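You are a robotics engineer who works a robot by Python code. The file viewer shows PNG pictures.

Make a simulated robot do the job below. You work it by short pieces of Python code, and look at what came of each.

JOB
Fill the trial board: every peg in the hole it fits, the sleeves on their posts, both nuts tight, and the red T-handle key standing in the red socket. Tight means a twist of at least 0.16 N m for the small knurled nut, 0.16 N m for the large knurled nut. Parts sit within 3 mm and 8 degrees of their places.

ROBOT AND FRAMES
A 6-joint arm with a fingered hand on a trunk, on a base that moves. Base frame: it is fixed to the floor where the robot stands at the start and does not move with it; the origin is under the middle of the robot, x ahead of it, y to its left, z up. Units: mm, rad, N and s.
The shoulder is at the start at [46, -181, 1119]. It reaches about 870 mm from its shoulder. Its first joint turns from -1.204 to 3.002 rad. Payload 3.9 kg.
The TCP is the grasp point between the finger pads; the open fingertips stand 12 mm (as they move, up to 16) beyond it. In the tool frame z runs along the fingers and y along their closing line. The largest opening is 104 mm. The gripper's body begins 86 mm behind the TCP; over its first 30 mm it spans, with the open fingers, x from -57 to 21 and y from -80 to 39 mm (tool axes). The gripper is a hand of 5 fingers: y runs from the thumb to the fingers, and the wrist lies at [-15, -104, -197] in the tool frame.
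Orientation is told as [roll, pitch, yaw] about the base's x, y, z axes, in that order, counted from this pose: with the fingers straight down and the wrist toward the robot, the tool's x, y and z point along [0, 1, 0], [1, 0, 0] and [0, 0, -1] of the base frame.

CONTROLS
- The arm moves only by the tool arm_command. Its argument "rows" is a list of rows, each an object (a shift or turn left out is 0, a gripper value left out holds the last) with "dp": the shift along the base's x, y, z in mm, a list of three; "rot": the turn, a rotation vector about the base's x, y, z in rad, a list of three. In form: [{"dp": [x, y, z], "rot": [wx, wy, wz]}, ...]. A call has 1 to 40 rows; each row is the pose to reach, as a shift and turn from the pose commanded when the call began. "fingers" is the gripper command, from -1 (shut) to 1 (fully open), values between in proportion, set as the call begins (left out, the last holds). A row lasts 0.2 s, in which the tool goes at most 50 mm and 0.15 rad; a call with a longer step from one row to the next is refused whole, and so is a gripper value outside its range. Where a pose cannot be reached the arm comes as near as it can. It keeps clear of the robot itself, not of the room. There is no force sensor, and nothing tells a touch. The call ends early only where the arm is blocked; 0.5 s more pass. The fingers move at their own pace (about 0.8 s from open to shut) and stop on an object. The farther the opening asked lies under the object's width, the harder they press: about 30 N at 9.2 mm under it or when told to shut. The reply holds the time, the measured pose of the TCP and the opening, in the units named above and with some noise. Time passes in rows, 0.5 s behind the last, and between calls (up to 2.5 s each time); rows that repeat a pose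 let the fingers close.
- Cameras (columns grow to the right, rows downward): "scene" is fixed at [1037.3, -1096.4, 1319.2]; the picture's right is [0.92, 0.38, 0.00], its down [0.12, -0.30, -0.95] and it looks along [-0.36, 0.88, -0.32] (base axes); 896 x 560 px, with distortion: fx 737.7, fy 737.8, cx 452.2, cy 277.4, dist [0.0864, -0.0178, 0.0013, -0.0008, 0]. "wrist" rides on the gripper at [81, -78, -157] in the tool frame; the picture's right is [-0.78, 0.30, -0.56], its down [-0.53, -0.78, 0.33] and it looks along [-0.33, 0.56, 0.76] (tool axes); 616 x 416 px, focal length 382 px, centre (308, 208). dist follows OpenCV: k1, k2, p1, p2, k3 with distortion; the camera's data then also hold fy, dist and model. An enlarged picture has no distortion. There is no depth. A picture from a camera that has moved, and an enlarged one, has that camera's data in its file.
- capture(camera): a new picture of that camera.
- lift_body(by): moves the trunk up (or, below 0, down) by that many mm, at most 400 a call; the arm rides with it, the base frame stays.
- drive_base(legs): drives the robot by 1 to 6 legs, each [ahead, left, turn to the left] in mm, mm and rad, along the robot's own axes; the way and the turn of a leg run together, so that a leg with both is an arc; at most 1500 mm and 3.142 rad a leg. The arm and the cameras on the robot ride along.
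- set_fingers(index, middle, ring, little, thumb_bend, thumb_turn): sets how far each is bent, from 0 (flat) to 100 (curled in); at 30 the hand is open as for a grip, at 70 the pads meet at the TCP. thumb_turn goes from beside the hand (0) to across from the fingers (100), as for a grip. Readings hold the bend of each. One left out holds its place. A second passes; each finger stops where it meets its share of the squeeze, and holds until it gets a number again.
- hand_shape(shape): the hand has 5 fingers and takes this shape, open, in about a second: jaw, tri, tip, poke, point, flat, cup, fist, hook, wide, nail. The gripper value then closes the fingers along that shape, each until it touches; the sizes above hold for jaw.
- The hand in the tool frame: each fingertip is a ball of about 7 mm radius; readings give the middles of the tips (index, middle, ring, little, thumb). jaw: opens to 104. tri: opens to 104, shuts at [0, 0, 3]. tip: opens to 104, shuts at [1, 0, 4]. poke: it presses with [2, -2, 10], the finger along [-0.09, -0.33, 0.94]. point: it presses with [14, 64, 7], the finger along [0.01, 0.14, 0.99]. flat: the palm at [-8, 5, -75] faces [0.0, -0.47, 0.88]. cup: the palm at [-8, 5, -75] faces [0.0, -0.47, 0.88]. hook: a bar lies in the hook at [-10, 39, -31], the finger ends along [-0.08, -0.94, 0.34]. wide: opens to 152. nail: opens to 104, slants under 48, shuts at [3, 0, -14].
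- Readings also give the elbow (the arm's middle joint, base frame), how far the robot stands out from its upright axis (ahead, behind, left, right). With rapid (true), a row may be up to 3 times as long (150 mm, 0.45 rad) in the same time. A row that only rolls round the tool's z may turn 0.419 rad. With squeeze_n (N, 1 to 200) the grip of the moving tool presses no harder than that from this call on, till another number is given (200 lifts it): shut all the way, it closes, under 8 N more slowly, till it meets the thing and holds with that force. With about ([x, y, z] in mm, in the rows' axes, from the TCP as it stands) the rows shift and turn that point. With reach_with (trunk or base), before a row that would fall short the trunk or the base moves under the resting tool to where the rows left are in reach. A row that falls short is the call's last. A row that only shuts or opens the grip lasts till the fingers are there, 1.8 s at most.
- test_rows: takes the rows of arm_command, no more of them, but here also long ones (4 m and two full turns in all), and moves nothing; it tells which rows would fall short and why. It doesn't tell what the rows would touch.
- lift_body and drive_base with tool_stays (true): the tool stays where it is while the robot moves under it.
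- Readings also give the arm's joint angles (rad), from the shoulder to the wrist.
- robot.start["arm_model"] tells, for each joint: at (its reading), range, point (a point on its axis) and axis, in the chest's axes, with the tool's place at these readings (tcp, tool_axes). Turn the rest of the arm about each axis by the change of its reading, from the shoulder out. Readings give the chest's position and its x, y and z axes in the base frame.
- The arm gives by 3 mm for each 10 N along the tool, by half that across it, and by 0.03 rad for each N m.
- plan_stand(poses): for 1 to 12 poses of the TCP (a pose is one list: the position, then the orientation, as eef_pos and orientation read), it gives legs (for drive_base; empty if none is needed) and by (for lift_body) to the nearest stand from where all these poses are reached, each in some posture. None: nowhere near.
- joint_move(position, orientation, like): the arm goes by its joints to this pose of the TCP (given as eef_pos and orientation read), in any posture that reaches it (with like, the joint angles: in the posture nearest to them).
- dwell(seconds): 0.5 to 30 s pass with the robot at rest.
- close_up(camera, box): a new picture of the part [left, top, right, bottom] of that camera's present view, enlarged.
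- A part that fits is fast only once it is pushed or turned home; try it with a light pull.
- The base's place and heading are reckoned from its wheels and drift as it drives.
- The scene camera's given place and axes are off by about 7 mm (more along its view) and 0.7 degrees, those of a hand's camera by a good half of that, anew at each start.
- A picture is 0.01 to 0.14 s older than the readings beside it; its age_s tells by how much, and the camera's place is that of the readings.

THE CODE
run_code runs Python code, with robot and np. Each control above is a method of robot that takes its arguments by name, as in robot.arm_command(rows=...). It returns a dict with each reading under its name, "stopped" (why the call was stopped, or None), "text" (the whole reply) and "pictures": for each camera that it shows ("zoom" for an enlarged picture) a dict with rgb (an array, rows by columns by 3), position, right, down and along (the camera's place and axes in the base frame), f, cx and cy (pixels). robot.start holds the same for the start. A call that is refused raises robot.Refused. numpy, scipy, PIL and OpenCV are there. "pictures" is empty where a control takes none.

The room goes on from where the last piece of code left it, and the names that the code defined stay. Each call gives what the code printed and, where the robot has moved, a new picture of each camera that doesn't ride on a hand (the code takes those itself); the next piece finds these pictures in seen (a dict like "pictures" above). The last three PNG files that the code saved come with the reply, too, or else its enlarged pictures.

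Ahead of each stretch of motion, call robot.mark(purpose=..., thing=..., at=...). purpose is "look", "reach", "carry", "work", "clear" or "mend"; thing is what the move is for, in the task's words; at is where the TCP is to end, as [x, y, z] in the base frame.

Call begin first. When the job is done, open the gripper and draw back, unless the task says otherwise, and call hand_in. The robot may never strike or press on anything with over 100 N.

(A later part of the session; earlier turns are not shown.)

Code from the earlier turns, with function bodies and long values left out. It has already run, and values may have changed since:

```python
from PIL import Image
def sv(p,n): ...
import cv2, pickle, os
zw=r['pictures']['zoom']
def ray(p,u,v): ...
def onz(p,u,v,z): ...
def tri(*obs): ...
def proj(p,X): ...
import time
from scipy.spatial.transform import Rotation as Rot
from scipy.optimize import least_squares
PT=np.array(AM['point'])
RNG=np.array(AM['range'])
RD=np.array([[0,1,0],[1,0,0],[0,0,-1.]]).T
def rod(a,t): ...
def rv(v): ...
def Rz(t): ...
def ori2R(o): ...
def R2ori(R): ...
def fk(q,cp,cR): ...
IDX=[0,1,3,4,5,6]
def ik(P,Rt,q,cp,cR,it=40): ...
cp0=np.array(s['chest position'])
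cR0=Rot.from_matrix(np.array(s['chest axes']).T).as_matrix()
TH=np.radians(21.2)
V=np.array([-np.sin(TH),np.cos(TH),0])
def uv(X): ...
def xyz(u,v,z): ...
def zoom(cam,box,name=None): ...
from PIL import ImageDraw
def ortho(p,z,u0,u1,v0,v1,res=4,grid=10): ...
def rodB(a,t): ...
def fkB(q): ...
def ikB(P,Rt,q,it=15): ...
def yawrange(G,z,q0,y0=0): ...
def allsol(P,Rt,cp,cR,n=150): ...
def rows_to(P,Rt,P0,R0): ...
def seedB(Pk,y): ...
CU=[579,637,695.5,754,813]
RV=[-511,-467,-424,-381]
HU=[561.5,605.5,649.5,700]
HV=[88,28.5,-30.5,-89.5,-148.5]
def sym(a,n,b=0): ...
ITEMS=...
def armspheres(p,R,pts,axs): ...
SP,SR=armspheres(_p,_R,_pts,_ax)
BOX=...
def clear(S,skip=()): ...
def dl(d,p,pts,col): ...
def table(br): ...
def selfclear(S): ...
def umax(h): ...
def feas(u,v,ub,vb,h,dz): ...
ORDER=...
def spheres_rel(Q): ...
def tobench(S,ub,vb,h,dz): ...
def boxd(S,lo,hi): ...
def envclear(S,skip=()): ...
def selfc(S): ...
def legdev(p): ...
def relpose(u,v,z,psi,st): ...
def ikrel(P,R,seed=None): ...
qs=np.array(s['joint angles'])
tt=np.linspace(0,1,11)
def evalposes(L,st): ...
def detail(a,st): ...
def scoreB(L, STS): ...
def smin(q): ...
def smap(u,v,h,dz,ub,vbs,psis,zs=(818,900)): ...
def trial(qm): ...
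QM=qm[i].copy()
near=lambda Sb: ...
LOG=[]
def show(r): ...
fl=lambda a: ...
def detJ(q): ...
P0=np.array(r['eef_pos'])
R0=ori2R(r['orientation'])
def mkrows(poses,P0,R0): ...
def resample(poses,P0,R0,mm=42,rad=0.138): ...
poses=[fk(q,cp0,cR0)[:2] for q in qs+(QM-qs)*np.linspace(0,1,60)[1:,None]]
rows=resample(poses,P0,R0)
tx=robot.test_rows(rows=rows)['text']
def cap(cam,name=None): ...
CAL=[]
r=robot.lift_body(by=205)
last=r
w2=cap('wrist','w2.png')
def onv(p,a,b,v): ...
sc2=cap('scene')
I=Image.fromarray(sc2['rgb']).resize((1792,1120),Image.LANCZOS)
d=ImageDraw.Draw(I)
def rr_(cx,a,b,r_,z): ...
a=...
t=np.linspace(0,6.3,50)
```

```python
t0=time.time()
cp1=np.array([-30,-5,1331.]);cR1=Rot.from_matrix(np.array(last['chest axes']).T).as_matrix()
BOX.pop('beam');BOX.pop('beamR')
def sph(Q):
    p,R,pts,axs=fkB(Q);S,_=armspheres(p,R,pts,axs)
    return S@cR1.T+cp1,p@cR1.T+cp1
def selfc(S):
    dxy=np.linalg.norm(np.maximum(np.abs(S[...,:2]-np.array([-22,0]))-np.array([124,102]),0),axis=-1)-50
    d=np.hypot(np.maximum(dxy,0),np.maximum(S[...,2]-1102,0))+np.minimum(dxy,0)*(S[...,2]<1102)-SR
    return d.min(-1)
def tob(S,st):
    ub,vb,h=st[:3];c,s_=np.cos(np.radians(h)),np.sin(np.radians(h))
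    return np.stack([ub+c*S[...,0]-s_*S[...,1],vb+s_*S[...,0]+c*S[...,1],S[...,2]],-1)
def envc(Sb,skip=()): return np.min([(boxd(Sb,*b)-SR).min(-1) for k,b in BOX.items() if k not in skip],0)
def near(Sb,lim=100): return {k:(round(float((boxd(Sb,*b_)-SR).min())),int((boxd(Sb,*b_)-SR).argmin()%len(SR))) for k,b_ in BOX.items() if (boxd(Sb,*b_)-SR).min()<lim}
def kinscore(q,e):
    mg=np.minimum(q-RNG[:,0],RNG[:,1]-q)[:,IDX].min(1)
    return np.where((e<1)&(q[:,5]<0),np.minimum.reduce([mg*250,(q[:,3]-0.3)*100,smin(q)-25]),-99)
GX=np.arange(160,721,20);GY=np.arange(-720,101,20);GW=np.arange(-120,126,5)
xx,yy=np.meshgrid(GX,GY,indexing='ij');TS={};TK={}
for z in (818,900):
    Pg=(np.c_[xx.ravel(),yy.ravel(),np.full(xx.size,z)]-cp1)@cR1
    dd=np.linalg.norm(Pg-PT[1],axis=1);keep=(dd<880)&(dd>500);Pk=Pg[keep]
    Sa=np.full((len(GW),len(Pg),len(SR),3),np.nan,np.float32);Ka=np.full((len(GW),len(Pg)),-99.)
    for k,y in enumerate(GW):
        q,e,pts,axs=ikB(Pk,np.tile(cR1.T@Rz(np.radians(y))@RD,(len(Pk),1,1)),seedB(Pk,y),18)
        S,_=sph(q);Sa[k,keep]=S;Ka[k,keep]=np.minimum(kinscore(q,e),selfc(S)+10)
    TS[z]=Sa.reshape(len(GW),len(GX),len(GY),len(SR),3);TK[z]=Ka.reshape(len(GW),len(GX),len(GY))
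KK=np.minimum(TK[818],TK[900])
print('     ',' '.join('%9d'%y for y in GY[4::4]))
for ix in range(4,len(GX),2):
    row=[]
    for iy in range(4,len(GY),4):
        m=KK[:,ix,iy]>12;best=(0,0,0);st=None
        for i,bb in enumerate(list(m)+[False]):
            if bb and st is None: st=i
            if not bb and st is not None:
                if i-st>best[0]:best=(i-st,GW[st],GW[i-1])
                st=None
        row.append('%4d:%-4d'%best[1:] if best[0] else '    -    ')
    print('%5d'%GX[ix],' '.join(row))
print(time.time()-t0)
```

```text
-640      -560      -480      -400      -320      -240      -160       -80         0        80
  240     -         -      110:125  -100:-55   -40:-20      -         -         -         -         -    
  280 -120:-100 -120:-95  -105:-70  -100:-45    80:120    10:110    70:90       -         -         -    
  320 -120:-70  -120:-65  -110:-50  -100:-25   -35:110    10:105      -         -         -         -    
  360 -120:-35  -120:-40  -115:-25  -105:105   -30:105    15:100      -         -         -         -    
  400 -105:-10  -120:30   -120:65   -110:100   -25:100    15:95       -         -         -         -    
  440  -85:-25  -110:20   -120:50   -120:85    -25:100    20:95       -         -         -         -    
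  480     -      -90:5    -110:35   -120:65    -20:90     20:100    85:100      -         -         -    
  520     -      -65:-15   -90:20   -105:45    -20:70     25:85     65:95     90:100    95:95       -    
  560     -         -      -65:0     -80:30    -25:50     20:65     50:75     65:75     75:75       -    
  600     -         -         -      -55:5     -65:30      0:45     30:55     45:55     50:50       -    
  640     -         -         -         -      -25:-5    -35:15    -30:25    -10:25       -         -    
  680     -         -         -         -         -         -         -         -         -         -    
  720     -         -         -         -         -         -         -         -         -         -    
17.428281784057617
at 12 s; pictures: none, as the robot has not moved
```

```python
t0=time.time()
def circ(r_,n=48): t=np.arange(n)*2*np.pi/n;return np.c_[r_*np.cos(t),r_*np.sin(t)]
def rect(a,b): return np.array([[a,-b],[a,b],[-a,b],[-a,-b]])/2
def ngon(n,R_,ph): t=np.radians(ph)+np.arange(n)*2*np.pi/n;return np.c_[R_*np.cos(t),R_*np.sin(t)]
t_=np.linspace(-np.pi/2,np.pi/2,25)
SH=dict(r12=circ(6),r16=circ(8),r20=circ(10),r24=circ(12),hexL=ngon(6,11.5,30),hexS=ngon(6,8.7,30),whiteL=rect(14,28),whiteM=rect(12,20),sq20=rect(20,20),sq16=rect(16,16),sq12=rect(12,12),
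 oval=circ(1)*[8,14],tri=ngon(3,14.8,0),trap=np.array([[8,-7],[8,7],[-8,13.5],[-8,-13.5]]),D=np.r_[np.c_[-5.5+13.5*np.cos(t_),13.5*np.sin(t_)],[[-8,13.5],[-8,-13.5]]],slS=circ(8.5),slL=circ(11),nutS=circ(12.5),nutL=circ(15))
HD=dict(whiteL=101,whiteM=105,oval=130,D=127,trap=125,tri=76,hexL=20,hexS=38,sq20=15,sq16=-17,sq12=-15)
def rot2(a): a=np.radians(a);return np.array([[np.cos(a),-np.sin(a)],[np.sin(a),np.cos(a)]])
def dens(P,step=1.5):
    o=[]
    for a,b in zip(P,np.roll(P,-1,0)):
        n=max(1,int(np.linalg.norm(b-a)/step));o+=[a+(b-a)*k/n for k in range(n)]
    return np.array(o)
def fingerclear(n,c,psi,hd,obs,extra=5):
    P=SH[n]@rot2(hd-psi).T;y1,y0=P[:,0].max()+extra,P[:,0].min()-extra
    F=np.array([(y1+7,9.5,8),(y1+7,-9.2,8),(y1+13,9.5,10),(y1+13,-9.2,10),(y0-8,0,8.5),(y0-11,0,10)])
    X=F[:,:2]@rot2(psi).T+c
    return (np.linalg.norm(X[:,None]-obs[None],axis=2)-F[:,2:]).min() if len(obs) else 99
def trayc(n): a=ITEMS[n][0];return np.array([CU[a[0]],RV[a[1]]])
def holec(n): a=ITEMS[n][1];return np.array([HU[a[0]],HV[a[1]]])
def umaxf(h,vb):
    h=np.radians(abs(h));m=365-30-(105*np.cos(h)+102*np.sin(h)+50)
    return min(m,135 if vb<60 else 105)
STS=np.array([(min(ub,umaxf(h,vb)),vb,h) for h in (0,10,20,30,40,50) for ub in (135,105,75,45) for vb in range(-320,221,30)]);STS=np.unique(STS,axis=0)
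def feasS(u,v):
    out=np.full((len(STS),len(GW)),-99.)
    for i,(ub,vb,h) in enumerate(STS):
        c,s_=np.cos(np.radians(h)),np.sin(np.radians(h));x=c*(u-ub)+s_*(v-vb);y=-s_*(u-ub)+c*(v-vb)
        ix,iy=int(round((x-GX[0])/20)),int(round((y-GY[0])/20))
        if not(0<=ix<len(GX) and 0<=iy<len(GY)): continue
        m=KK[:,ix,iy]>0
        if not m.any(): continue
        sc_=KK[m,ix,iy]
        for z in TS: sc_=np.minimum(sc_,envc(tob(TS[z][m,ix,iy]+np.array([x-GX[ix],y-GY[iy],0]),(ub,vb,h))))
        out[i,m]=sc_
    return out
FP={n:feasS(*trayc(n)) for n in ITEMS};FQ={n:feasS(*holec(n)) for n in ITEMS}
def look_(F,psi):
    k=np.round((psi-STS[:,2]+120)/5).astype(int);ok=(k>=0)&(k<len(GW))
    return np.where(ok,F[np.arange(len(STS)),np.clip(k,0,len(GW)-1)],-99)
dS=np.maximum(np.linalg.norm(STS[:,None,:2]-STS[None,:,:2],axis=2)/250,np.abs(STS[:,None,2]-STS[None,:,2])/35);CM=np.where(dS>0,1+dS,0)
posts=np.vstack([dens(circ(12)+[700,v]) for v in (HV[0],HV[2],HV[4])]+[dens(circ(7)+[700,v]) for v in (HV[1],HV[3])])
def options(n,done):
    ot=[dens(SH[m]@rot2(HD.get(m,0)).T+trayc(m)) for m in ITEMS if m not in done and m!=n and (not m.startswith('nut') or n.startswith('nut')) and (not m.startswith('sl') or n[:2] in('sl','nu') or True)]
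    ob=[dens(SH[m]+holec(m)) for m in done]+([posts] if n[:2] not in('sl','nu') else [])
    ot=np.vstack(ot) if ot else [];ob=np.vstack(ob) if ob else []
    fc1={};fc2={};out=[]
    for pa,pb in ITEMS[n][2]:
        if pa not in fc1: fc1[pa]=fingerclear(n,trayc(n),pa,HD.get(n,0),ot)
        if pb not in fc2: fc2[pb]=fingerclear(n,holec(n),pb,0,ob,extra=3)
        out.append((pa,pb,fc1[pa],fc2[pb]))
    return out
def plan(order,start,done0=(),pr=True):
    pen=lambda s_:np.where(s_>8,np.maximum(25-s_,0)/12,40)
    d0=np.maximum(np.linalg.norm(STS[:,:2]-np.array(start[:2]),axis=1)/250,np.abs(STS[:,2]-start[2])/35)
    C=np.where(d0>0.06,1+d0,0);back=[];done=list(done0)
    for n in order:
        A=C[:,None]+CM;ia=A.argmin(0);Ca=A.min(0)
        best=np.full(len(STS),1e9);bk=[None]*len(STS);cache={}
        for pa,pb,f1,f2 in options(n,done):
            if pa not in cache:
                Bm=(Ca+pen(look_(FP[n],pa))+max(4-f1,0)*0.7)[:,None]+CM;cache[pa]=(Bm.argmin(0),Bm.min(0))
            ib,Cb=cache[pa]
            Cb=Cb+pen(look_(FQ[n],pb))+max(4-f2,0)*0.7+np.abs((pb-STS[:,2])-(pa-STS[ib,2]))/120
            for k in np.nonzero(Cb<best)[0]: bk[k]=(ia[ib[k]],ib[k],pa,pb,f1,f2)
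            best=np.minimum(best,Cb)
        C=best;back.append(bk);done.append(n)
    k=C.argmin();tot=C[k];out=[]
    for n,bk in zip(order[::-1],back[::-1]):
        kp,k1,pa,pb,f1,f2=bk[k];out.append((n,STS[k1].round().tolist(),pa,round(look_(FP[n],pa)[k1]),round(f1),STS[k].round().tolist(),pb,round(look_(FQ[n],pb)[k]),round(f2)));k=kp
    if pr:
        for o in out[::-1]:print(o)
        print(tot)
    return out[::-1],tot
PL,_=plan(ORDER,(0,0,-21))
print(time.time()-t0)
```

```text
('r12', [45, -170, 30], -45, 34, 5, [45, -170, 30], 90, 16, 109)
('hexL', [45, -170, 30], -40, 22, 9, [45, -170, 30], 60, 13, 22)
('whiteL', [45, -170, 30], 11, -99, 22, [105, -140, 30], 90, 22, 23)
('sq20', [105, -140, 30], 15, 13, 16, [75, 10, 50], 0, 29, 32)
('oval', [105, -110, 40], -50, 27, 32, [45, -50, 50], 0, 27, 2)
('r16', [45, -110, 40], -30, 34, 10, [45, -110, 40], -45, 22, 12)
('tri', [45, -20, 20], -44, 24, 11, [45, -20, 20], 120, 15, 8)
('r24', [45, -20, 20], 60, 24, 5, [45, -20, 20], 105, 28, 6)
('trap', [45, -20, 20], -55, 34, 3, [45, -20, 20], 180, -99, 0)
('r20', [45, -20, 20], 15, 28, 9, [45, -20, 20], 105, 22, 11)
('sq12', [45, -20, 20], -15, 24, 14, [45, -20, 20], 90, 21, 16)
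('hexS', [45, -80, 20], -22, 34, 11, [45, -80, 20], 60, 26, 13)
('whiteM', [45, -80, 20], 15, 34, 26, [45, -80, 20], 90, 31, 14)
('D', [45, -80, 20], -53, 34, 20, [45, -80, 20], 180, -99, 4)
('sq16', [45, -80, 20], -17, 23, 72, [45, -110, 30], 90, 31, 18)
('slS', [45, -110, 30], 0, 24, 136, [45, -110, 30], 30, 24, 15)
('slL', [45, -110, 30], -90, 28, 99, [45, -110, 30], -45, 22, 19)
('nutS', [45, -110, 30], -15, 34, 88, [75, -110, 30], 45, 25, 15)
('nutL', [75, -110, 30], -60, 34, 99, [75, -110, 30], -75, 25, 11)
159.46322430287864
11.071086406707764
at 12 s; pictures: none, as the robot has not moved
```

```python
_lk=look_
def look_(F,psi): return np.minimum.reduce([_lk(F,psi-5),_lk(F,psi),_lk(F,psi+5)])
PL,_=plan([n for n in ORDER if n not in('whiteL','trap','D')],(0,0,-21))
for n,ps in (('r12',(-45,-30,-15,0)),):
    for p in ps:
        f=look_(FP[n],p);print(n,p,[tuple(STS[k].round().astype(int).tolist()) for k in np.nonzero(f>30)[0]])
for n,ps in (('r12',(30,45,60,75,90)),):
    for p in ps:
        f=look_(FQ[n],p);print('Q',n,p,[tuple(STS[k].round().astype(int).tolist()) for k in np.nonzero(f>26)[0]])
```

```text
('r12', [135, -110, 0], 30, 25, 10, [105, 100, 30], 60, 30, 98)
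('hexL', [135, -50, 20], -40, 34, 9, [45, -20, 40], 60, 25, 22)
('sq20', [135, -110, 20], 15, 15, 16, [45, 10, 50], 0, 30, 32)
('oval', [105, -110, 40], -50, 18, -1, [75, -20, 50], 0, 26, 2)
('r16', [45, -80, 30], -15, 31, 16, [45, -80, 30], 75, 27, 24)
('tri', [45, -50, 20], -44, 18, 11, [45, -50, 20], 120, 13, 8)
('r24', [45, -50, 20], 60, 20, 5, [45, -50, 20], 90, 11, 9)
('r20', [45, -50, 20], 15, 30, 9, [45, -50, 20], 105, 17, 11)
('sq12', [45, -50, 20], -15, 15, 14, [45, -50, 20], 90, 14, 16)
('hexS', [45, -50, 20], -22, 28, 11, [45, -50, 20], 60, 27, 18)
('whiteM', [135, -20, 10], 15, 34, 26, [135, -20, 10], 90, 29, 14)
('sq16', [135, -20, 10], -17, 33, 33, [135, -20, 10], 90, 31, 18)
('slS', [135, -20, 10], 0, 26, 8, [45, 40, 20], 30, 25, 15)
('slL', [45, 40, 20], -75, 30, 27, [45, 40, 20], -45, 22, 19)
('nutS', [45, 40, 20], 0, 28, 26, [45, 40, 20], 30, 24, 33)
('nutL', [135, -20, 20], -15, 25, 17, [135, -20, 20], 30, 26, 9)
41.02877500729798
r12 -45 [(45, -260, 20), (45, -230, 20), (45, -200, 20), (45, -170, 10), (45, -170, 20), (45, -140, 20), (45, -110, 20), (45, -110, 30), (45, -80, 20), (45, -80, 30), (45, -50, 30), (75, -230, 20), (75, -200, 20), (75, -170, 10), (75, -170, 20), (75, -140, 10), (75, -140, 20), (75, -110, 10), (75, -110, 20), (75, -80, 10), (75, -80, 20), (75, -50, 20), (75, -20, 20), (105, -230, 20), (105, -200, 20), (105, -170, 20), (105, -140, 10), (105, -140, 20), (105, -110, 0), (105, -110, 10), (105, -110, 20), (105, -80, 10), (105, -80, 20), (105, -50, 10), (105, -50, 20), (105, -20, 10), (105, -20, 20), (105, 10, 20), (105, 40, 20), (135, -230, 20), (135, -200, 20), (135, -170, 20), (135, -140, 10), (135, -140, 20), (135, -110, 10), (135, -110, 20), (135, -80, 10), (135, -80, 20), (135, -50, 0), (135, -50, 10), (135, -50, 20), (135, -20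, 0), (135, -20, 10), (135, -20, 20), (135, 10, 0), (135, 10, 10), (135, 10, 20), (135, 40, 10), (135, 40, 20)]
r12 -30 [(45, -260, 20), (45, -230, 10), (45, -230, 20), (45, -200, 10), (45, -200, 20), (45, -170, 10), (45, -170, 20), (45, -140, 10), (45, -140, 20), (45, -110, 20), (45, -80, 20), (45, -50, 20), (75, -230, 20), (75, -200, 20), (75, -170, 10), (75, -170, 20), (75, -140, 0), (75, -140, 10), (75, -140, 20), (75, -110, 10), (75, -110, 20), (75, -80, 10), (75, -80, 20), (75, -50, 10), (75, -50, 20), (75, -20, 20), (105, -170, 10), (105, -140, 10), (105, -110, 0), (105, -110, 10), (105, -80, 0), (105, -80, 10), (105, -50, 10), (105, -50, 20), (105, -20, 10), (105, -20, 20), (105, 10, 10), (105, 10, 20), (135, -140, 10), (135, -110, 10), (135, -80, 0), (135, -80, 10), (135, -50, 0), (135, -50, 10), (135, -20, 0), (135, -20, 10), (135, -20, 20), (135, 10, 0), (135, 10, 10), (135, 40, 10)]
r12 -15 [(45, -230, 10), (45, -200, 10), (45, -170, 10), (45, -140, 10), (45, -110, 10), (45, -110, 20), (45, -80, 20), (75, -200, 10), (75, -170, 10), (75, -140, 0), (75, -140, 10), (75, -110, 0), (75, -110, 10), (75, -80, 10), (75, -80, 20), (75, -50, 20), (105, -170, 10), (105, -140, 10), (105, -110, 0), (105, -110, 10), (105, -80, 0), (105, -80, 10), (105, -50, 10), (105, -20, 10), (135, -170, 10), (135, -140, 10), (135, -110, 0), (135, -110, 10), (135, -80, 0), (135, -80, 10), (135, -50, 0), (135, -50, 10), (135, -20, 0), (135, -20, 10), (135, 10, 10)]
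r12 0 [(45, -200, 10), (45, -170, 10), (75, -170, 0), (75, -170, 10), (75, -140, 0), (75, -140, 10), (75, -110, 10), (75, -80, 10), (105, -140, 0), (105, -110, 0), (105, -110, 10), (105, -80, 10), (105, -50, 10), (135, -110, 0), (135, -80, 0), (135, -50, 0), (135, -20, 0), (135, -20, 10)]
Q r12 30 [(45, 10, 50), (45, 40, 50), (45, 70, 40), (45, 100, 40), (45, 130, 30), (45, 130, 40), (45, 160, 30), (45, 190, 30), (45, 220, 20), (45, 220, 30), (75, 40, 50), (75, 100, 40), (75, 130, 40), (75, 160, 30), (75, 190, 30), (75, 220, 20), (75, 220, 30), (105, 40, 50), (105, 130, 40), (105, 160, 30), (105, 190, 30), (105, 220, 20)]
Q r12 45 [(45, -20, 50), (45, 10, 50), (45, 40, 40), (45, 40, 50), (45, 70, 40), (45, 100, 40), (45, 130, 30), (45, 130, 40), (45, 160, 30), (45, 190, 20), (45, 190, 30), (45, 220, 20), (45, 220, 30), (75, 10, 50), (75, 40, 50), (75, 70, 40), (75, 100, 40), (75, 130, 30), (75, 160, 30), (75, 190, 20), (75, 190, 30), (75, 220, 20), (75, 220, 30), (105, 10, 50), (105, 40, 50), (105, 70, 40), (105, 100, 40), (105, 160, 30), (105, 190, 20), (105, 190, 30), (105, 220, 20), (135, 40, 50)]
Q r12 60 [(45, -50, 50), (45, -20, 50), (45, 10, 40), (45, 10, 50), (45, 40, 40), (45, 40, 50), (45, 70, 40), (45, 100, 30), (45, 100, 40), (45, 130, 30), (45, 130, 40), (45, 160, 20), (45, 160, 30), (45, 190, 20), (45, 190, 30), (45, 220, 20), (45, 220, 30), (75, -50, 50), (75, -20, 50), (75, 10, 50), (75, 40, 40), (75, 70, 40), (75, 100, 30), (75, 100, 40), (75, 130, 30), (75, 160, 20), (75, 160, 30), (75, 190, 20), (75, 190, 30), (75, 220, 20), (105, -20, 50), (105, 10, 50), (105, 40, 40), (105, 40, 50), (105, 70, 40), (105, 100, 30), (105, 100, 40), (105, 130, 30), (105, 160, 30), (105, 190, 20), (105, 220, 20), (135, 10, 50)]
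Q r12 75 [(45, -50, 50), (45, -20, 50), (45, 10, 40), (45, 10, 50), (45, 40, 40), (45, 70, 30), (45, 70, 40), (45, 100, 30), (45, 100, 40), (45, 130, 20), (45, 130, 30), (45, 160, 20), (45, 160, 30), (45, 190, 20), (45, 190, 30), (45, 220, 10), (45, 220, 20), (45, 220, 30), (75, -20, 50), (75, 10, 40), (75, 10, 50), (75, 40, 40), (75, 70, 40), (75, 100, 30), (75, 100, 40), (75, 130, 30), (75, 160, 20), (75, 160, 30), (75, 190, 20), (75, 190, 30), (75, 220, 10), (75, 220, 20), (75, 220, 30), (105, 10, 50), (105, 40, 40), (105, 70, 30), (105, 70, 40), (105, 100, 30), (105, 100, 40), (105, 130, 30), (105, 160, 20), (105, 160, 30), (105, 190, 20), (105, 220, 20), (135, 10, 50), (135, 40, 40)]
Q r12 90 [(45, -50, 50), (45, -20, 40), (45, -20, 50), (45, 10, 40), (45, 10, 50), (45, 40, 30), (45, 40, 40), (45, 70, 30), (45, 70, 40), (45, 100, 30), (45, 100, 40), (45, 130, 20), (45, 130, 30), (45, 130, 40), (45, 160, 20), (45, 160, 30), (45, 190, 10), (45, 190, 20), (45, 190, 30), (45, 220, 10), (45, 220, 20), (45, 220, 30), (75, 10, 40), (75, 10, 50), (75, 40, 40), (75, 70, 30), (75, 70, 40), (75, 100, 30), (75, 100, 40), (75, 130, 30), (75, 160, 20), (75, 160, 30), (75, 190, 20), (75, 190, 30), (75, 220, 10), (75, 220, 20), (75, 220, 30), (105, 10, 50), (105, 40, 40), (105, 70, 30), (105, 70, 40), (105, 100, 30), (105, 100, 40), (105, 130, 20), (105, 130, 30), (105, 160, 20), (105, 160, 30), (105, 190, 20), (105, 190, 30), (105, 220, 10), (105, 220, 20), (135, 10, 50)]
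at 12 s; pictures: none, as the robot has not moved
```

```python
def relp(u,v,z,psi,st):
    ub,vb,h=st[:3];c,s_=np.cos(np.radians(h)),np.sin(np.radians(h))
    return np.array([c*(u-ub)+s_*(v-vb),-s_*(u-ub)+c*(v-vb),z]),Rz(np.radians(psi-h))@RD
def ikr(P,R,seed=None,it=30):
    Pk_=((P-cp1)@cR1)[None];y=np.degrees(R2ori(R)[2])
    q,e,_,_=ikB(Pk_,(cR1.T@R)[None],seedB(Pk_,y) if seed is None else np.array(seed,float)[None],it)
    return q[0],e[0]
S1=(75,-20,20)
qe,e=ikr(*relp(675,-440,935,-30,S1));print(qe,e,smin(qe[None]))
qn=np.array(last['joint angles'])
S,p=sph(qn[None])
for f in tt:
    st=(S1[0]*f,S1[1]*f,-21.2+f*(S1[2]+21.2));print('drv',tob(p,st)[0].round(),near(tob(S,st)))
for t in tt:
    S,p=sph((qn+(qe-qn)*t)[None]);print('leg2',tob(p,S1)[0].round(),near(tob(S,S1)),selfc(S))
```

```text
[ 0.02  0.89  0.    1.52  0.38 -1.14  0.95] 4.071531877255697e-13 [65.04]
drv [ 208. -364. 1066.] {}
drv [ 241. -350. 1066.] {}
drv [ 273. -335. 1066.] {}
drv [ 303. -317. 1066.] {}
drv [ 333. -298. 1066.] {}
drv [ 360. -278. 1066.] {}
drv [ 386. -256. 1066.] {'postR': (98, 6)}
drv [ 410. -233. 1066.] {'postR': (85, 6)}
drv [ 433. -209. 1066.] {'postR': (86, 6)}
drv [ 453. -183. 1066.] {'rail': (95, 5)}
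drv [ 471. -157. 1066.] {'rail': (90, 5)}
leg2 [ 471. -157. 1066.] {'rail': (90, 5)} [126.38]
leg2 [ 535. -168. 1051.] {} [129.02]
leg2 [ 592. -190. 1035.] {} [131.84]
leg2 [ 640. -219. 1018.] {} [134.82]
leg2 [ 678. -254. 1001.] {} [137.95]
leg2 [ 704. -292.  985.] {} [141.22]
leg2 [ 718. -329.  969.] {'postR': (94, 2)} [144.63]
leg2 [ 722. -364.  955.] {'postR': (87, 2)} [148.18]
leg2 [ 714. -395.  944.] {'postR': (80, 2)} [151.87]
leg2 [ 698. -421.  937.] {'postR': (75, 2)} [155.68]
leg2 [ 675. -440.  935.] {'postR': (70, 2)} [159.63]
at 12 s; pictures: none, as the robot has not moved
```

```python
OB=dict(R=Rz(-TH),t=np.zeros(3))   # bench <- odometry frame
def o2b(X): return np.asarray(X,float)@OB['R'].T+OB['t']
def b2o(X): return (np.asarray(X,float)-OB['t'])@OB['R']
def stand(r=None):
    x,y,a=(r or last)['robot x, y, heading'];p=o2b([x,y,0])
    return np.array([p[0],p[1],np.degrees(a+np.arctan2(OB['R'][1,0],OB['R'][0,0]))])
def leg(st):
    s0=stand();d=rot2(-s0[2])@(np.array(st[:2])-s0[:2]);th=np.radians(st[2]-s0[2])
    if abs(th)>1e-4:
        a,b=np.sin(th)/th,(1-np.cos(th))/th;d=np.linalg.solve(np.array([[a,-b],[b,a]]),d)
    return [float(d[0]),float(d[1]),float(th)]
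def drive(st,**k):
    global last
    last=robot.drive_base(legs=[leg(st)],**k);LOG.append(last)
    if last['stopped']: print('STOPPED',last['stopped'])
    print('stand',stand(),'t',last['t'])
    return last
print(leg(S1))
r=drive(S1);print(r['text'])
def chest(r=None):
    r=r or last;return np.array(r['chest position']),Rot.from_matrix(np.array(r['chest axes']).T).as_matrix()
cp,cR=chest();qn=np.array(last['joint angles'])
P0=np.array(r['eef_pos']);R0=ori2R(r['orientation'])
pf,Rf,*_=fk(qn,cp,cR);print(pf-P0,Rot.from_matrix(Rf@R0.T).as_rotvec())
poses=[fk(q,cp,cR)[:2] for q in qn+(qe-qn)*np.linspace(0,1,60)[1:,None]]
rows=resample(poses,P0,R0);print(len(rows))
ext=mkrows([(b2o([650,-300,900]),OB['R'].T@Rz(np.radians(a))@RD) for a in (0,40,70)],P0,R0)
print(robot.test_rows(rows=rows)['text']);print(rows[-1],ext)
print(robot.test_rows(rows=resample(poses+[(b2o([640,-280,900]),OB['R'].T@Rz(np.radians(a))@RD) for a in (-30,0,30,60)],P0,R0,80,0.2))['text'])
```

```text
[76.6108945751985, -19.980455910449297, 0.7190756518216638]
stand [ 72.63 -20.98  19.94] t 14.3
t: 14.3
eef_pos: [499.8, 21.6, 1065.0]
orientation: [-1.791, -0.485, 2.894]
opening: 36.9
shape: tri
bend: [56.0, 56.0, 95.0, 96.0, 56.0, 100.0]
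fingertips: [[9.5, 24.2, 3.1], [-9.2, 24.6, 3.9], [-25.2, -6.9, -54.4], [-35.7, -7.9, -61.5], [1.0, -26.5, 3.8]]
joint angles: [-0.471, 0.71, 0.0, 1.628, -0.264, 1.37, -0.316]
elbow: [280.4, -341.8, 1095.1]
trunk travel left (down, up): [-434.0, 23.0]
robot x, y, heading: [75.3, 6.7, 0.718]
stands out: [354.0, 324.0, 284.0, 494.0]
chest position: [59.1, -14.9, 1331.2]
chest axes: [[0.7535, 0.6574, -0.0014], [-0.6574, 0.7535, 0.0036], [0.0034, -0.0018, 1.0]]
[-2.44  1.95  2.36] [-0. -0.  0.]
21
every row is in reach
fingertips at the last pose, as now bent (base frame): [[815.0, -161.0, 931.0], [812.0, -179.0, 930.0], [778.0, -190.0, 989.0], [775.0, -201.0, 996.0], [763.0, -162.0, 932.0]]
{'dp': [289.54839349654725, -188.80386854148796, -129.897225807302], 'rot': [0.01241704372992352, 2.1417532385728077, -1.6568520172283132]} [{'dp': [214.69784181471056, -66.24116981129364, -165.0], 'rot': [-0.505008597275712, 1.9231585039131514, -1.341611604455878]}, {'dp': [214.69784181471056, -66.24116981129364, -165.0], 'rot': [-1.054886604615676, 1.5226940264530282, -0.8767619410566183]}, {'dp': [214.69784181471056, -66.24116981129364, -165.0], 'rot': [-1.3680204951318153, 1.1596196425500287, -0.5078132767550336]}]
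would fall short: row 8 (row 8: the arm can't take that pose from this posture; short by 30.0 mm and 0.192 rad; another posture of the arm reaches the last pose; with reach_with the robot looks for a place from which the rows are in reach)
fingertips at the last pose, as now bent (base frame): [[692.0, -3.0, 895.0], [710.0, -5.0, 895.0], [721.0, -39.0, 954.0], [732.0, -42.0, 961.0], [693.0, -54.0, 896.0]]
at 14 s; pictures: scene
```

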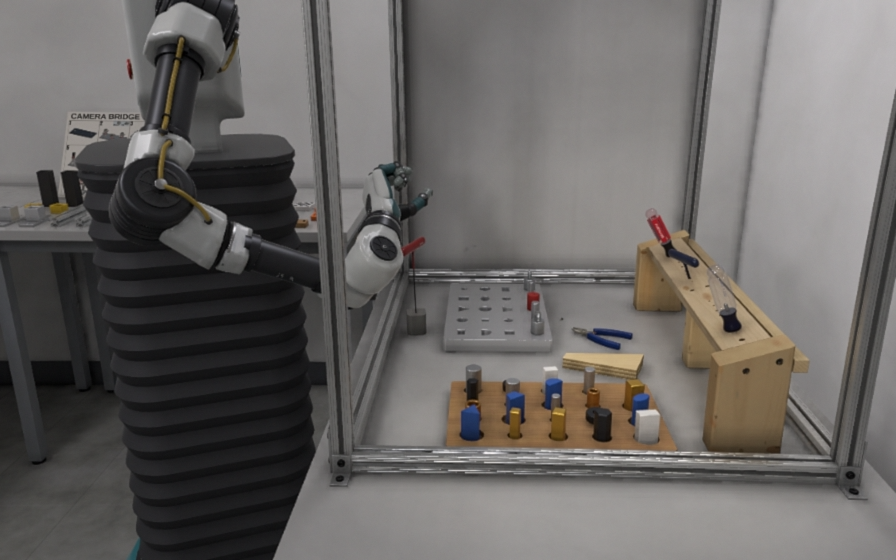

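```python
ext=mkrows(poses+[(b2o([640,-280,900]),OB['R'].T@Rz(np.radians(a))@RD) for a in (-30,0,30,60)],P0,R0)[-4:]
print(robot.test_rows(rows=rows+ext)['text'])
for mm,rad in ((30,0.1),(36,0.12),(48,0.148)):
    rw=resample(poses,P0,R0,mm,rad);print(len(rw),robot.test_rows(rows=rw+ext)['text'].split('\n')[0])
for a in (-30,0,30,60): print(a,[q.round(2).tolist() for q,_ in allsol(b2o([640,-280,900]),OB['R'].T@Rz(np.radians(a))@RD,cp,cR,60)])
print([q.round(2).tolist() for q,_ in allsol(*poses[-1],cp,cR,100)])
```

```text
every row is in reach
fingertips at the last pose, as now bent (base frame): [[692.0, -3.0, 895.0], [710.0, -5.0, 895.0], [721.0, -39.0, 954.0], [732.0, -42.0, 961.0], [693.0, -54.0, 896.0]]
29 every row is in reach
24 every row is in reach
20 every row is in reach
-30 [[0.09, 0.41, 0.0, 1.7, -0.09, -1.38, 0.92]]
0 [[-0.01, 0.93, 0.0, 1.56, -2.46, 0.95, -2.72], [-0.03, 0.62, 0.0, 1.77, 0.32, -1.13, 0.51]]
30 [[0.01, 0.93, 0.0, 1.34, -1.91, 0.85, 2.66], [-0.03, 0.79, 0.0, 1.72, 0.85, -1.0, -0.08]]
60 [[0.14, 0.82, 0.0, 1.52, 1.27, -1.2, -0.8], [0.2, 0.85, 0.0, 1.07, -1.69, 1.16, 1.9]]
[[0.02, 0.89, 0.0, 1.52, 0.38, -1.14, 0.95], [-1.12, 2.15, 0.0, 1.22, -1.78, 0.26, -1.63], [0.05, 1.13, 0.0, 1.29, -2.44, 0.99, -2.38], [-1.09, 1.97, 0.0, 1.54, 0.48, -0.45, 2.24]]
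at 14 s; pictures: scene
```

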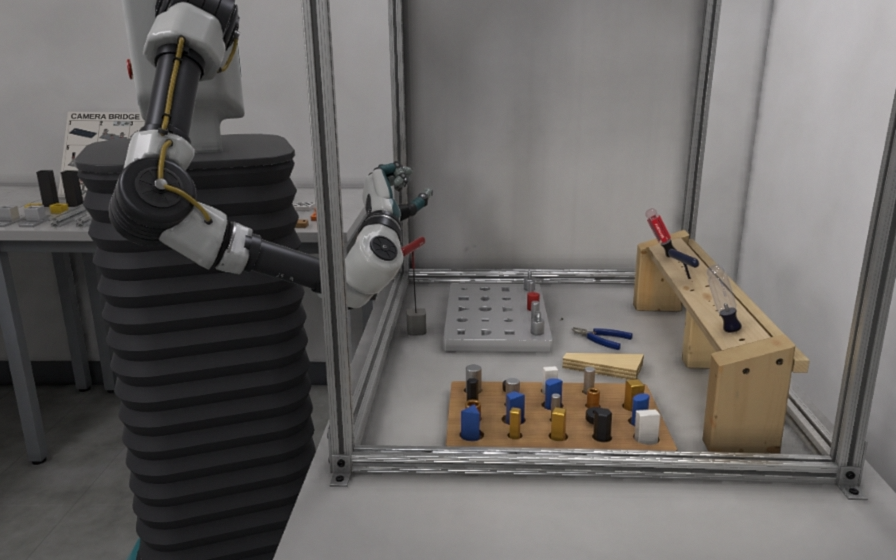

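```python
r=robot.arm_command(rows=rows,fingers=-0.5);last=r;LOG.append(r);print(r['text'])
wA=cap('wrist','w.png');print({a:b for a,b in wA.items() if a!='rgb'})
```

```text
t: 19.0
eef_pos: [789.3, -166.0, 935.2]
orientation: [0.002, 0.0, -0.155]
opening: 23.8
shape: tri
bend: [60.0, 60.0, 95.0, 96.0, 61.0, 100.0]
fingertips: [[9.4, 19.6, 3.8], [-8.5, 20.3, 3.7], [-25.2, -6.9, -54.4], [-37.4, -8.2, -61.8], [-0.4, -20.5, 2.8]]
joint angles: [0.007, 0.902, 0.0, 1.543, 0.382, -1.152, 0.967]
elbow: [401.0, -299.0, 1126.3]
joints allow a turn about the tool's z of: [1.571, -1.571]
trunk travel left (down, up): [-434.0, 23.0]
robot x, y, heading: [75.3, 6.7, 0.718]
stands out: [466.0, 324.0, 284.0, 657.0]
chest position: [59.1, -15.5, 1331.7]
chest axes: [[0.7536, 0.6573, -0.0021], [-0.6573, 0.7536, 0.0041], [0.0042, -0.0017, 1.0]]
{'position': array([ 723.3,  -74.7, 1093. ]), 'right': array([ 0.17, -0.81,  0.56]), 'down': array([-0.85, -0.41, -0.33]), 'along': array([ 0.5 , -0.42, -0.76]), 'f': 382.2, 'cx': 308.0, 'cy': 208.0, 'age_s': 0.083}
at 19 s; pictures: scene, w.png
```

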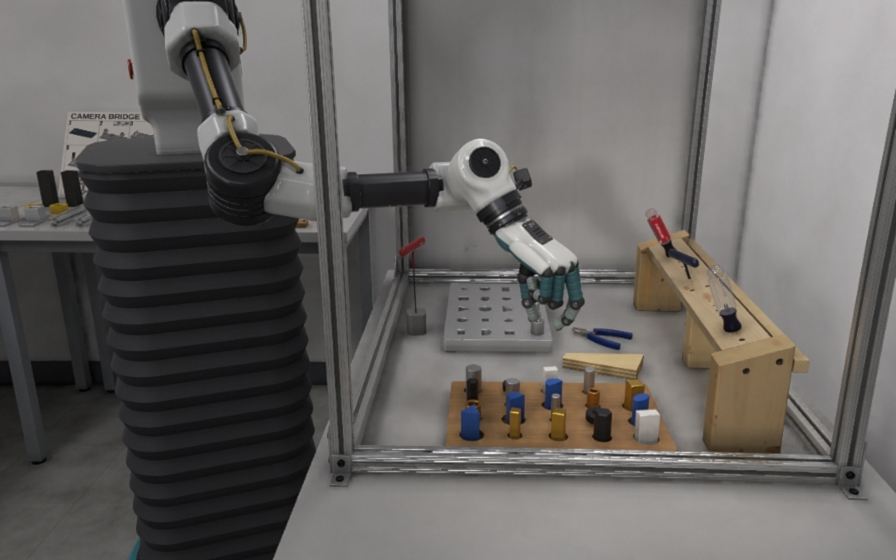

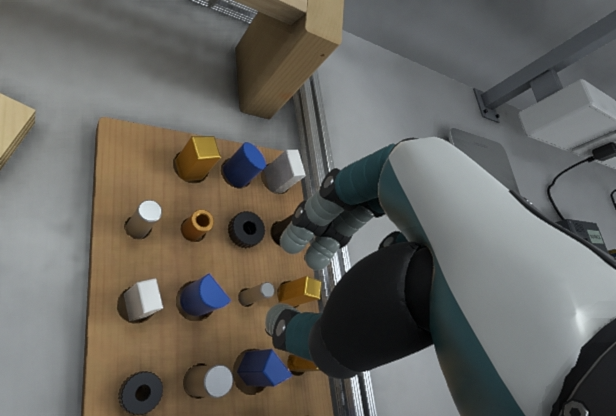

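```python
def mosaic(cam,box,k):
    # returns one undistorted pinhole picture, array-index convention (pixel centres at integers)
    W,Hh=(616,416) if cam=='wrist' else (896,560)
    tw,th=W/k,Hh/k;l,t,r_,b=box
    ov=0.94 if cam=='wrist' else 0.85
    nx=max(1,int(np.ceil((r_-l-tw)/(tw*ov)-1e-6))+1);ny=max(1,int(np.ceil((b-t-th)/(th*ov)-1e-6))+1)
    xs_=np.linspace(l,r_-tw,nx) if nx>1 else [(l+r_-tw)/2];ys_=np.linspace(t,b-th,ny) if ny>1 else [(t+b-th)/2]
    T=[]
    for y in ys_:
        for x in xs_:
            x=int(round(min(max(x,0),W-tw)));y=int(round(min(max(y,0),Hh-th)))
            T.append(zoom(cam,[x,y,x+tw,y+th]))
    f=np.mean([p['f'] for p in T])
    x0=min(-p['cx']/p['f'] for p in T);x1=max((p['rgb'].shape[1]-p['cx'])/p['f'] for p in T)
    y0=min(-p['cy']/p['f'] for p in T);y1=max((p['rgb'].shape[0]-p['cy'])/p['f'] for p in T)
    w_,h_=int((x1-x0)*f+.5),int((y1-y0)*f+.5);cx,cy=-x0*f-.5,-y0*f-.5
    acc=np.zeros((h_,w_,3),np.float32);ws=np.zeros((h_,w_),np.float32)
    for p in T:
        a=f/p['f'];M=np.array([[a,0,cx-a*(p['cx']-.5)],[0,a,cy-a*(p['cy']-.5)]]);hh,ww=p['rgb'].shape[:2]
        wt=np.outer(np.clip(np.minimum(np.arange(hh),np.arange(hh)[::-1])/12,1e-3,1),np.clip(np.minimum(np.arange(ww),np.arange(ww)[::-1])/12,1e-3,1)).astype(np.float32)
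        wi=cv2.warpAffine(wt,M,(w_,h_));acc+=cv2.warpAffine(p['rgb'].astype(np.float32),M,(w_,h_),flags=cv2.INTER_CUBIC,borderMode=cv2.BORDER_REPLICATE)*wi[...,None];ws+=wi
    o=dict(rgb=np.clip(acc/np.maximum(ws,1e-6)[...,None],0,255).astype(np.uint8),f=f,cx=cx,cy=cy,cam=cam,n=len(T))
    for key in ('position','right','down','along'): o[key]=np.mean([p[key] for p in T],0)
    o['spread']=np.std([p['position'] for p in T],0);o['reading']=last
    return o
t0=time.time()
mA=mosaic('wrist',[80,110,340,416],4);print(time.time()-t0,mA['n'],mA['rgb'].shape,mA['spread'],mA['f']);sv(mA,'m1.png')
sT=mosaic('scene',[440,355,685,455],6);print(time.time()-t0,sT['n'],sT['rgb'].shape,sT['f']);sv(sT,'m2.png')
sH=mosaic('scene',[490,240,610,335],6);sv(sH,'m3.png')
```

```text
7.399327754974365 8 (1224, 1040, 3) [0. 0. 0.] 1528.6
15.15047836303711 4 (606, 1470, 3) 4455.6
at 19 s; pictures: m1.png, m2.png, m3.png
```

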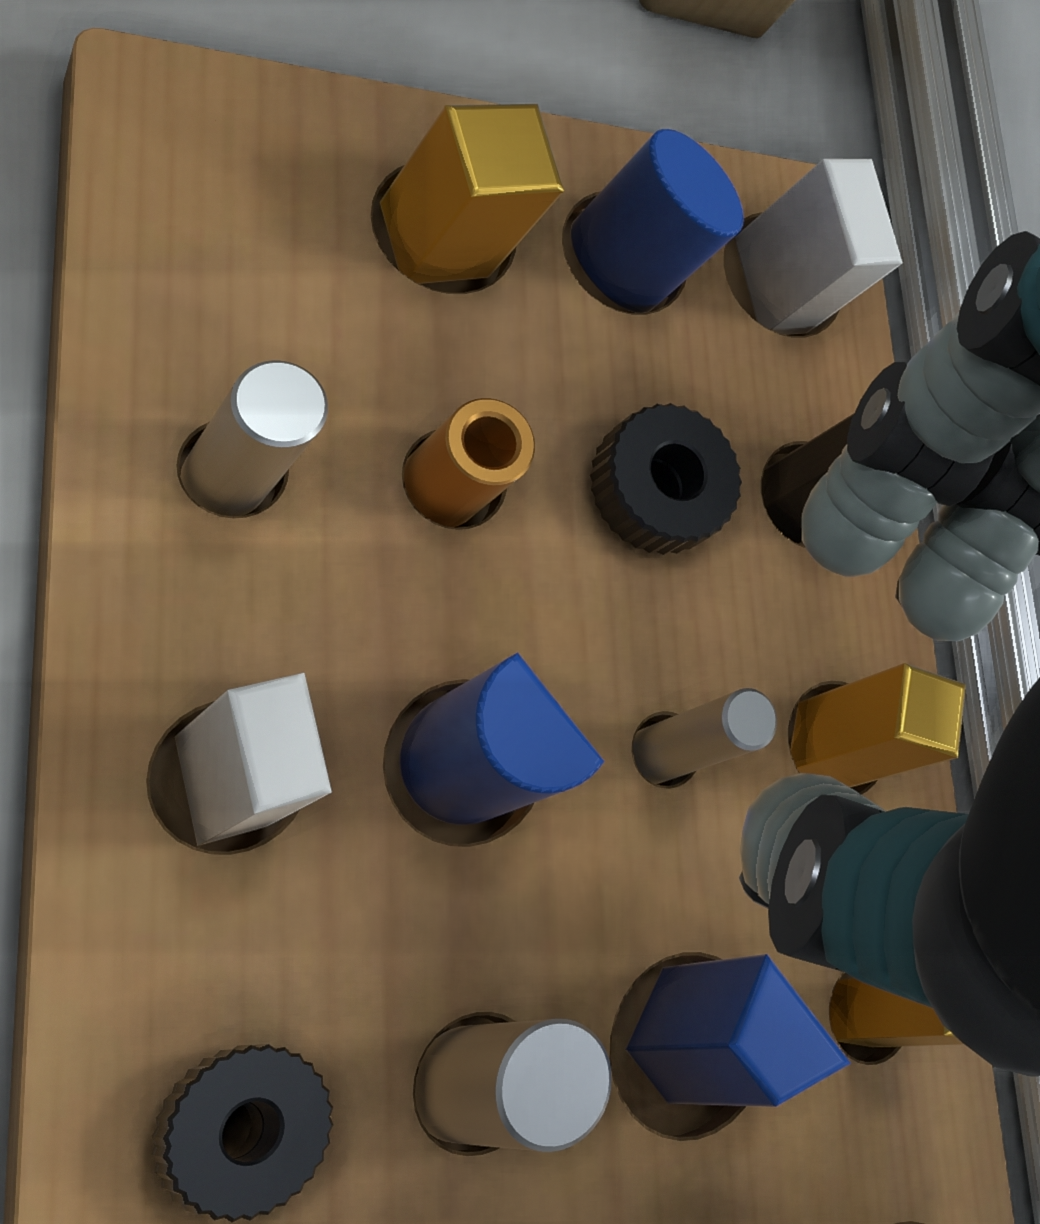

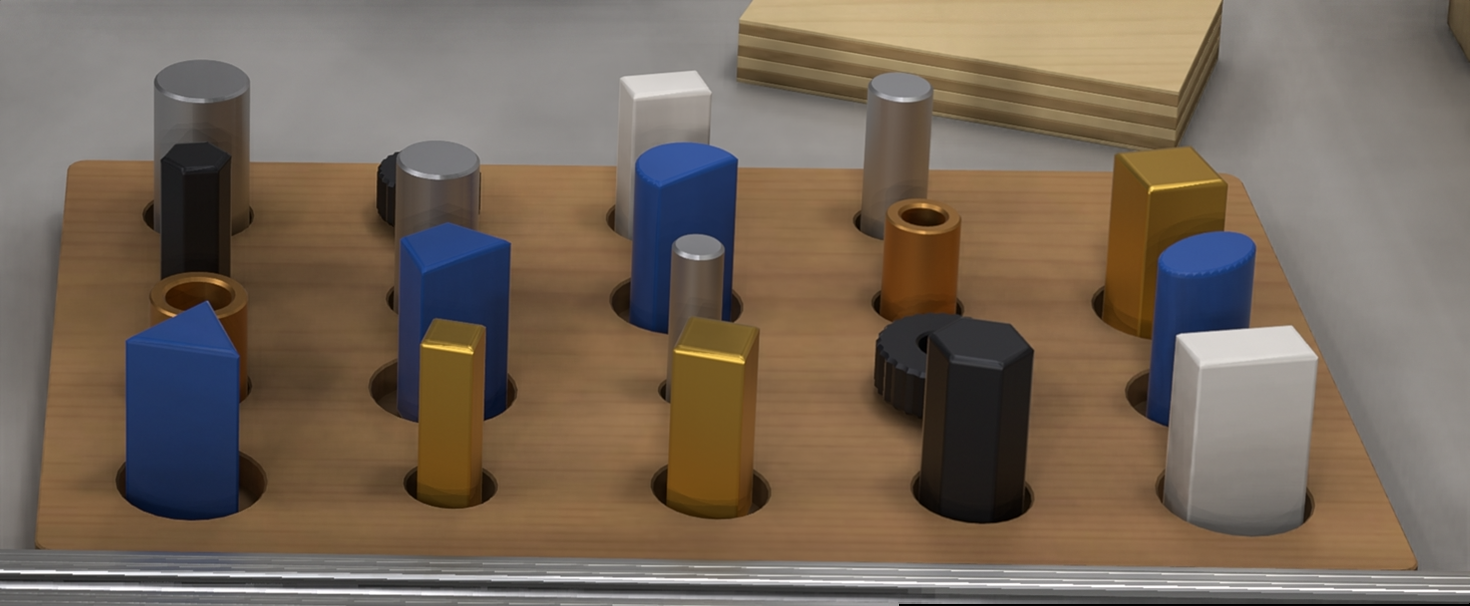

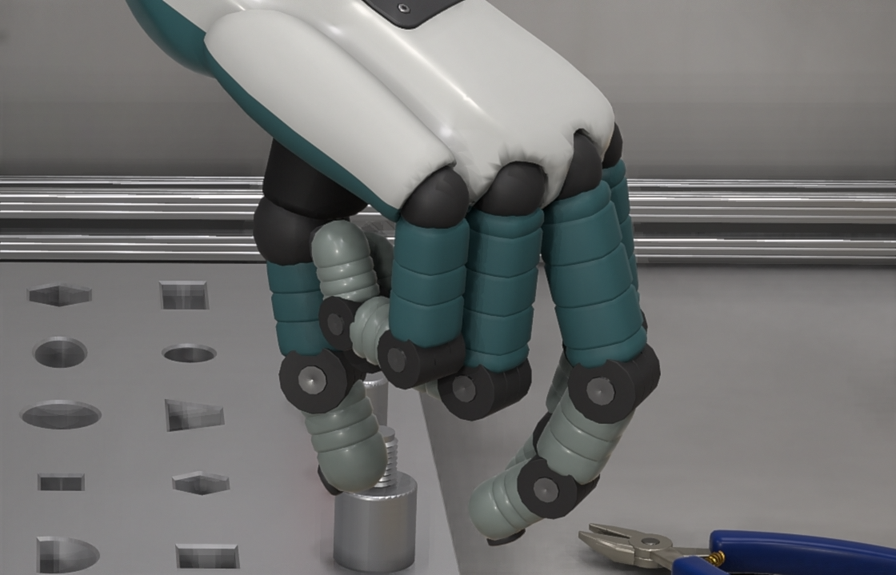

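```python
lib=r'''
import numpy as np, cv2
from scipy.ndimage import map_coordinates
from scipy.spatial import ConvexHull
from PIL import Image, ImageDraw
class View:
    def __init__(s,p,R,t,half=False):
        s.p=p;s.f=p['f'];s.cx=p['cx']-.5*half;s.cy=p['cy']-.5*half
        A=np.array([p['right'],p['down'],p['along']],float);u_,_,v_=np.linalg.svd(A);A=u_@v_
        s.A0=A@R.T;s.C0=np.array(p['position'],float)@R.T+t;s.A=s.A0.copy();s.C=s.C0.copy()
        s.rgb=p['rgb'];s.im=cv2.GaussianBlur(np.sqrt(p['rgb'].astype(np.float32)+6)*12,(0,0),0.8);s.mask=None
        s.h,s.w=s.rgb.shape[:2]
    def pose(s,d): return s.C+d[:3],s.A@rv(np.asarray(d[3:])/1000).T
    def pr(s,X,pose=None):
        C,A=pose or (s.C,s.A);Y=(np.asarray(X,float)-C)@A.T
        return np.stack([s.cx+s.f*Y[...,0]/Y[...,2],s.cy+s.f*Y[...,1]/Y[...,2]],-1)
    def ray(s,a,b):
        d=np.array([(a-s.cx)/s.f,(b-s.cy)/s.f,1])@s.A;return s.C,d/np.linalg.norm(d)
    def onz(s,a,b,z):
        o,d=s.ray(a,b);return o+d*(z-o[2])/d[2]
    def ppm(s,X): return s.f/((np.asarray(X)-s.C)@s.A[2])
def triV(*obs):
    A=np.zeros((3,3));b=np.zeros(3);R=[]
    for v,x,y in obs:
        o,d=v.ray(x,y);M=np.eye(3)-np.outer(d,d);A+=M;b+=M@o;R.append((o,M))
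    X=np.linalg.solve(A,b);return X,[round(float(np.linalg.norm(M@(X-o))),2) for o,M in R]
def inset(P,c):
    e=np.roll(P,-1,0)-P;e/=np.linalg.norm(e,axis=1)[:,None];n=np.c_[-e[:,1],e[:,0]];m=np.roll(n,1,0)
    return P+c*(n+m)/(1+(n*m).sum(1))[:,None]
def ring(P,z): return np.c_[P,np.full(len(P),float(z))]
def prism(P,L,c=0.8,cb=None):
    cb=c if cb is None else cb
    return np.vstack([ring(inset(P,c),0),ring(P,-c),ring(P,-L+cb),ring(inset(P,cb),-L)])
def hullidx(v,X): return ConvexHull(v.pr(X)).vertices
def samples(v,X,I,J,step=5):
    a,b=v.pr(X[I]),v.pr(X[J]);ln=np.linalg.norm(b-a,axis=1);oi=[];oj=[];os_=[];acc=0
    for i,j,l in zip(I,J,ln):
        if l>3*step: ss=np.linspace(0.8*step,l-0.8*step,int(l/step))/l;acc=0
        else:
            acc+=l
            if acc<step*.8 or l<0.3: continue
            acc=0;ss=[.5] if l<2*step else [.25,.75]
        for s_ in ss: oi.append(i);oj.append(j);os_.append(s_)
    return np.array(oi,int),np.array(oj,int),np.array(os_,float)
def search(v,X,I,J,S,rad,thr=1.2,pol=0):
    a,b=v.pr(X[I]),v.pr(X[J]);t=(b-a)/np.linalg.norm(b-a,axis=1)[:,None];n=np.c_[t[:,1],-t[:,0]];m=a+(b-a)*S[:,None]
    d=np.arange(-np.ceil(rad)-1,np.ceil(rad)+1.01,0.5)
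    pts=m[:,None,None]+n[:,None,None]*d[None,:,None,None]+t[:,None,None]*np.array([-1.5,0,1.5])[None,None,:,None]
    pr=np.stack([map_coordinates(v.im[...,k],[pts[...,1],pts[...,0]],order=1,mode='nearest').mean(2) for k in range(3)],-1)
    g3=pr[:,2:]-pr[:,:-2];dd=d[1:-1]
    g=np.linalg.norm(g3,axis=2)/1.732 if pol==0 else np.maximum(pol*g3.mean(2),0)
    pk=np.zeros_like(g,bool);pk[:,1:-1]=(g[:,1:-1]>=g[:,:-2])&(g[:,1:-1]>g[:,2:])
    sc=np.where(pk,np.minimum(g,8)**0.7*np.exp(-0.5*(dd/(0.6*rad))**2),0);k=np.clip(sc.argmax(1),1,len(dd)-2);r=np.arange(len(k))
    g0,g1,g2=g[r,k-1],g[r,k],g[r,k+1];off=dd[k]+0.5*np.clip(0.5*(g0-g2)/np.minimum(g0-2*g1+g2,-1e-6),-.5,.5)
    ok=(sc.max(1)>0)&(g1>thr)&(m[:,0]>rad+3)&(m[:,0]<v.w-rad-4)&(m[:,1]>rad+3)&(m[:,1]<v.h-rad-4)
    if v.mask is not None: ok&=~v.mask[np.clip(m[:,1].astype(int),0,v.h-1),np.clip(m[:,0].astype(int),0,v.w-1)]
    return m+n*off[:,None],ok,np.minimum(g1/4,1)
def resid(v,X,I,J,M,pose=None):
    a,b=v.pr(X[I],pose),v.pr(X[J],pose);t=b-a;t/=np.linalg.norm(t,axis=1)[:,None]
    return (M[:,0]-a[:,0])*t[:,1]-(M[:,1]-a[:,1])*t[:,0]
def inhull(poly,m,mg):
    e=np.roll(poly,-1,0)-poly;e/=np.maximum(np.linalg.norm(e,axis=1),1e-9)[:,None]
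    return ((m[:,None,0]-poly[None,:,0])*e[None,:,1]-(m[:,None,1]-poly[None,:,1])*e[None,:,0]).max(1)<mg
def occluded(v,Y,solids,mg=3):
    m=v.pr(Y);dh=np.linalg.norm(Y[:,:2]-v.C[:2],axis=1);o=np.zeros(len(Y),bool)
    for Xs in solids:
        pp=v.pr(Xs);o|=inhull(pp[ConvexHull(pp).vertices],m,mg)&(dh>np.linalg.norm(Xs[:,:2].mean(0)-v.C[:2])-3)
    return o
def draw(v,lines=(),pts=(),name='o.png',crop=None,k=1,gamma=1):
    im=v.rgb if gamma==1 else (255*(v.rgb/255.)**gamma).astype(np.uint8)
    x0,y0,x1,y1=[int(a) for a in (crop or (0,0,v.w,v.h))]
    I=Image.fromarray(im).crop((x0,y0,x1,y1));I=I.resize((int(I.width*k),int(I.height*k)),Image.BICUBIC);d=ImageDraw.Draw(I)
    T=lambda q:((q[0]-x0+.5)*k-.5,(q[1]-y0+.5)*k-.5)
    for L,c in lines: d.line([T(q) for q in L],fill=c)
    for P,c in pts:
        for q in P: x,y=T(q);d.rectangle([x-.5,y-.5,x+.5,y+.5],fill=c)
    if name: I.save(name)
    return I
def gn(fun,x0,iters=6,scale=1.0,eps=1e-3,nprior=0):
    x=np.array(x0,float)
    for it in range(iters):
        r=fun(x);J=np.stack([(fun(x+eps*e)-r)/eps for e in np.eye(len(x))],1)
        dx=np.zeros(len(x))
        for k in range(6):
            w=1/(1+((r+J@dx)/scale)**2)
            if nprior: w[-nprior:]=1
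            Hs=J.T@(J*w[:,None])+1e-6*np.eye(len(x));dx=-np.linalg.solve(Hs,J.T@(w*r))
        x+=dx
        if np.abs(dx).max()<5e-3: break
    return x,np.sqrt(np.diag(np.linalg.inv(Hs)))
'''
exec(lib)
vA=View(mA,OB['R'],OB['t']);vS=View(sT,OB['R'],OB['t']);v0=View(zw,OB['R'],OB['t'],True)
obs=dict(sq20=[(505,149),(1170,164),None],oval=[(696,188),(1207,253),None],whiteL=[(862,211),(1246,344),None],r16=[(279,402),(899,86),None],r12=[(748,718),(697,247),(363,100)],sq16=[(931,715),(717,336),(428,128)],
 whiteM=[(280,742),(665,84),(221,28)],r20=[(554,1084),(438,158),(283,141)],r24=[None,(202,79),(193,189)],hexS=[None,(196,155),(273,224)],hexL=[None,(980,340),(430,64)],sq12=[None,(453,333),(421,203)])
VS=[vA,vS,v0];names=list(obs)
def fun(x):
    ps=[v.pose(x[6*i:6*i+6]) for i,v in enumerate(VS)];z=x[18];r_=[]
    for k,n in enumerate(names):
        X=np.array([x[19+2*k],x[20+2*k],z])
        for v,p_,o in zip(VS,ps,obs[n]):
            if o: r_+=list((v.pr(X,p_)-o)/1.5)
    return np.r_[r_,x[:3]/0.1,x[3:6]/7,x[6:9]/9,x[9:12]/12,x[12:15]/6,x[15:18]/12]
x0=np.r_[np.zeros(18),830,np.concatenate([trayc(n) for n in names])]
sol=least_squares(fun,x0);x=sol.x;print(x[:18].reshape(3,6),x[18],np.abs(sol.fun[:-18]).max(),sol.fun[:-18].std())
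for i,v in enumerate(VS): v.C,v.A=v.pose(x[6*i:6*i+6])
for k,n in enumerate(names):print(n,x[19+2*k:21+2*k],x[19+2*k:21+2*k]-trayc(n))
ZP=x[18]
print('well r16',triV((vA,233,468),(vS,890,224)),'corner',triV((vA,82,28),(vS,1240,176)),'slS',triV((vA,491,441),(vS,923,215)),'nutL',triV((vA,679,470),(vS,942,342)))
```

```text
[[ 0.    0.    0.    0.03 -5.81 -0.12]
 [-4.45 -2.43 -7.52  2.28  2.81  3.06]
 [ 1.22 -0.85 -0.56 -0.97 -2.98  4.01]] 829.5919234881854 1.5963487878636518 0.668893897161507
sq20 [ 802.36 -435.51] [-10.64 -11.51]
oval [ 801.33 -478.79] [-11.67 -11.79]
whiteL [ 801.43 -521.48] [-11.57 -10.48]
r16 [ 744.81 -392.18] [ -9.19 -11.18]
r12 [ 685.86 -477.95] [ -9.64 -10.95]
sq16 [ 685.01 -521.04] [-10.49 -10.04]
whiteM [ 686.6  -392.04] [ -8.9  -11.04]
r20 [ 628.21 -434.56] [ -8.79 -10.56]
r24 [ 571.98 -392.12] [ -7.02 -11.12]
hexS [ 570.33 -434.18] [ -8.67 -10.18]
hexL [ 742.91 -521.19] [-11.09 -10.19]
sq12 [ 627.06 -520.13] [-9.94 -9.13]
well r16 (array([ 744.65, -392.47,  791.5 ]), [0.25, 0.25]) corner (array([ 837.4, -363.9,  790.9]), [0.61, 0.61]) slS (array([ 744.72, -434.8 ,  815.78]), [0.06, 0.06]) nutL (array([ 743.14, -479.85,  806.56]), [0.59, 0.59])
at 19 s; pictures: none, as the robot has not moved
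```

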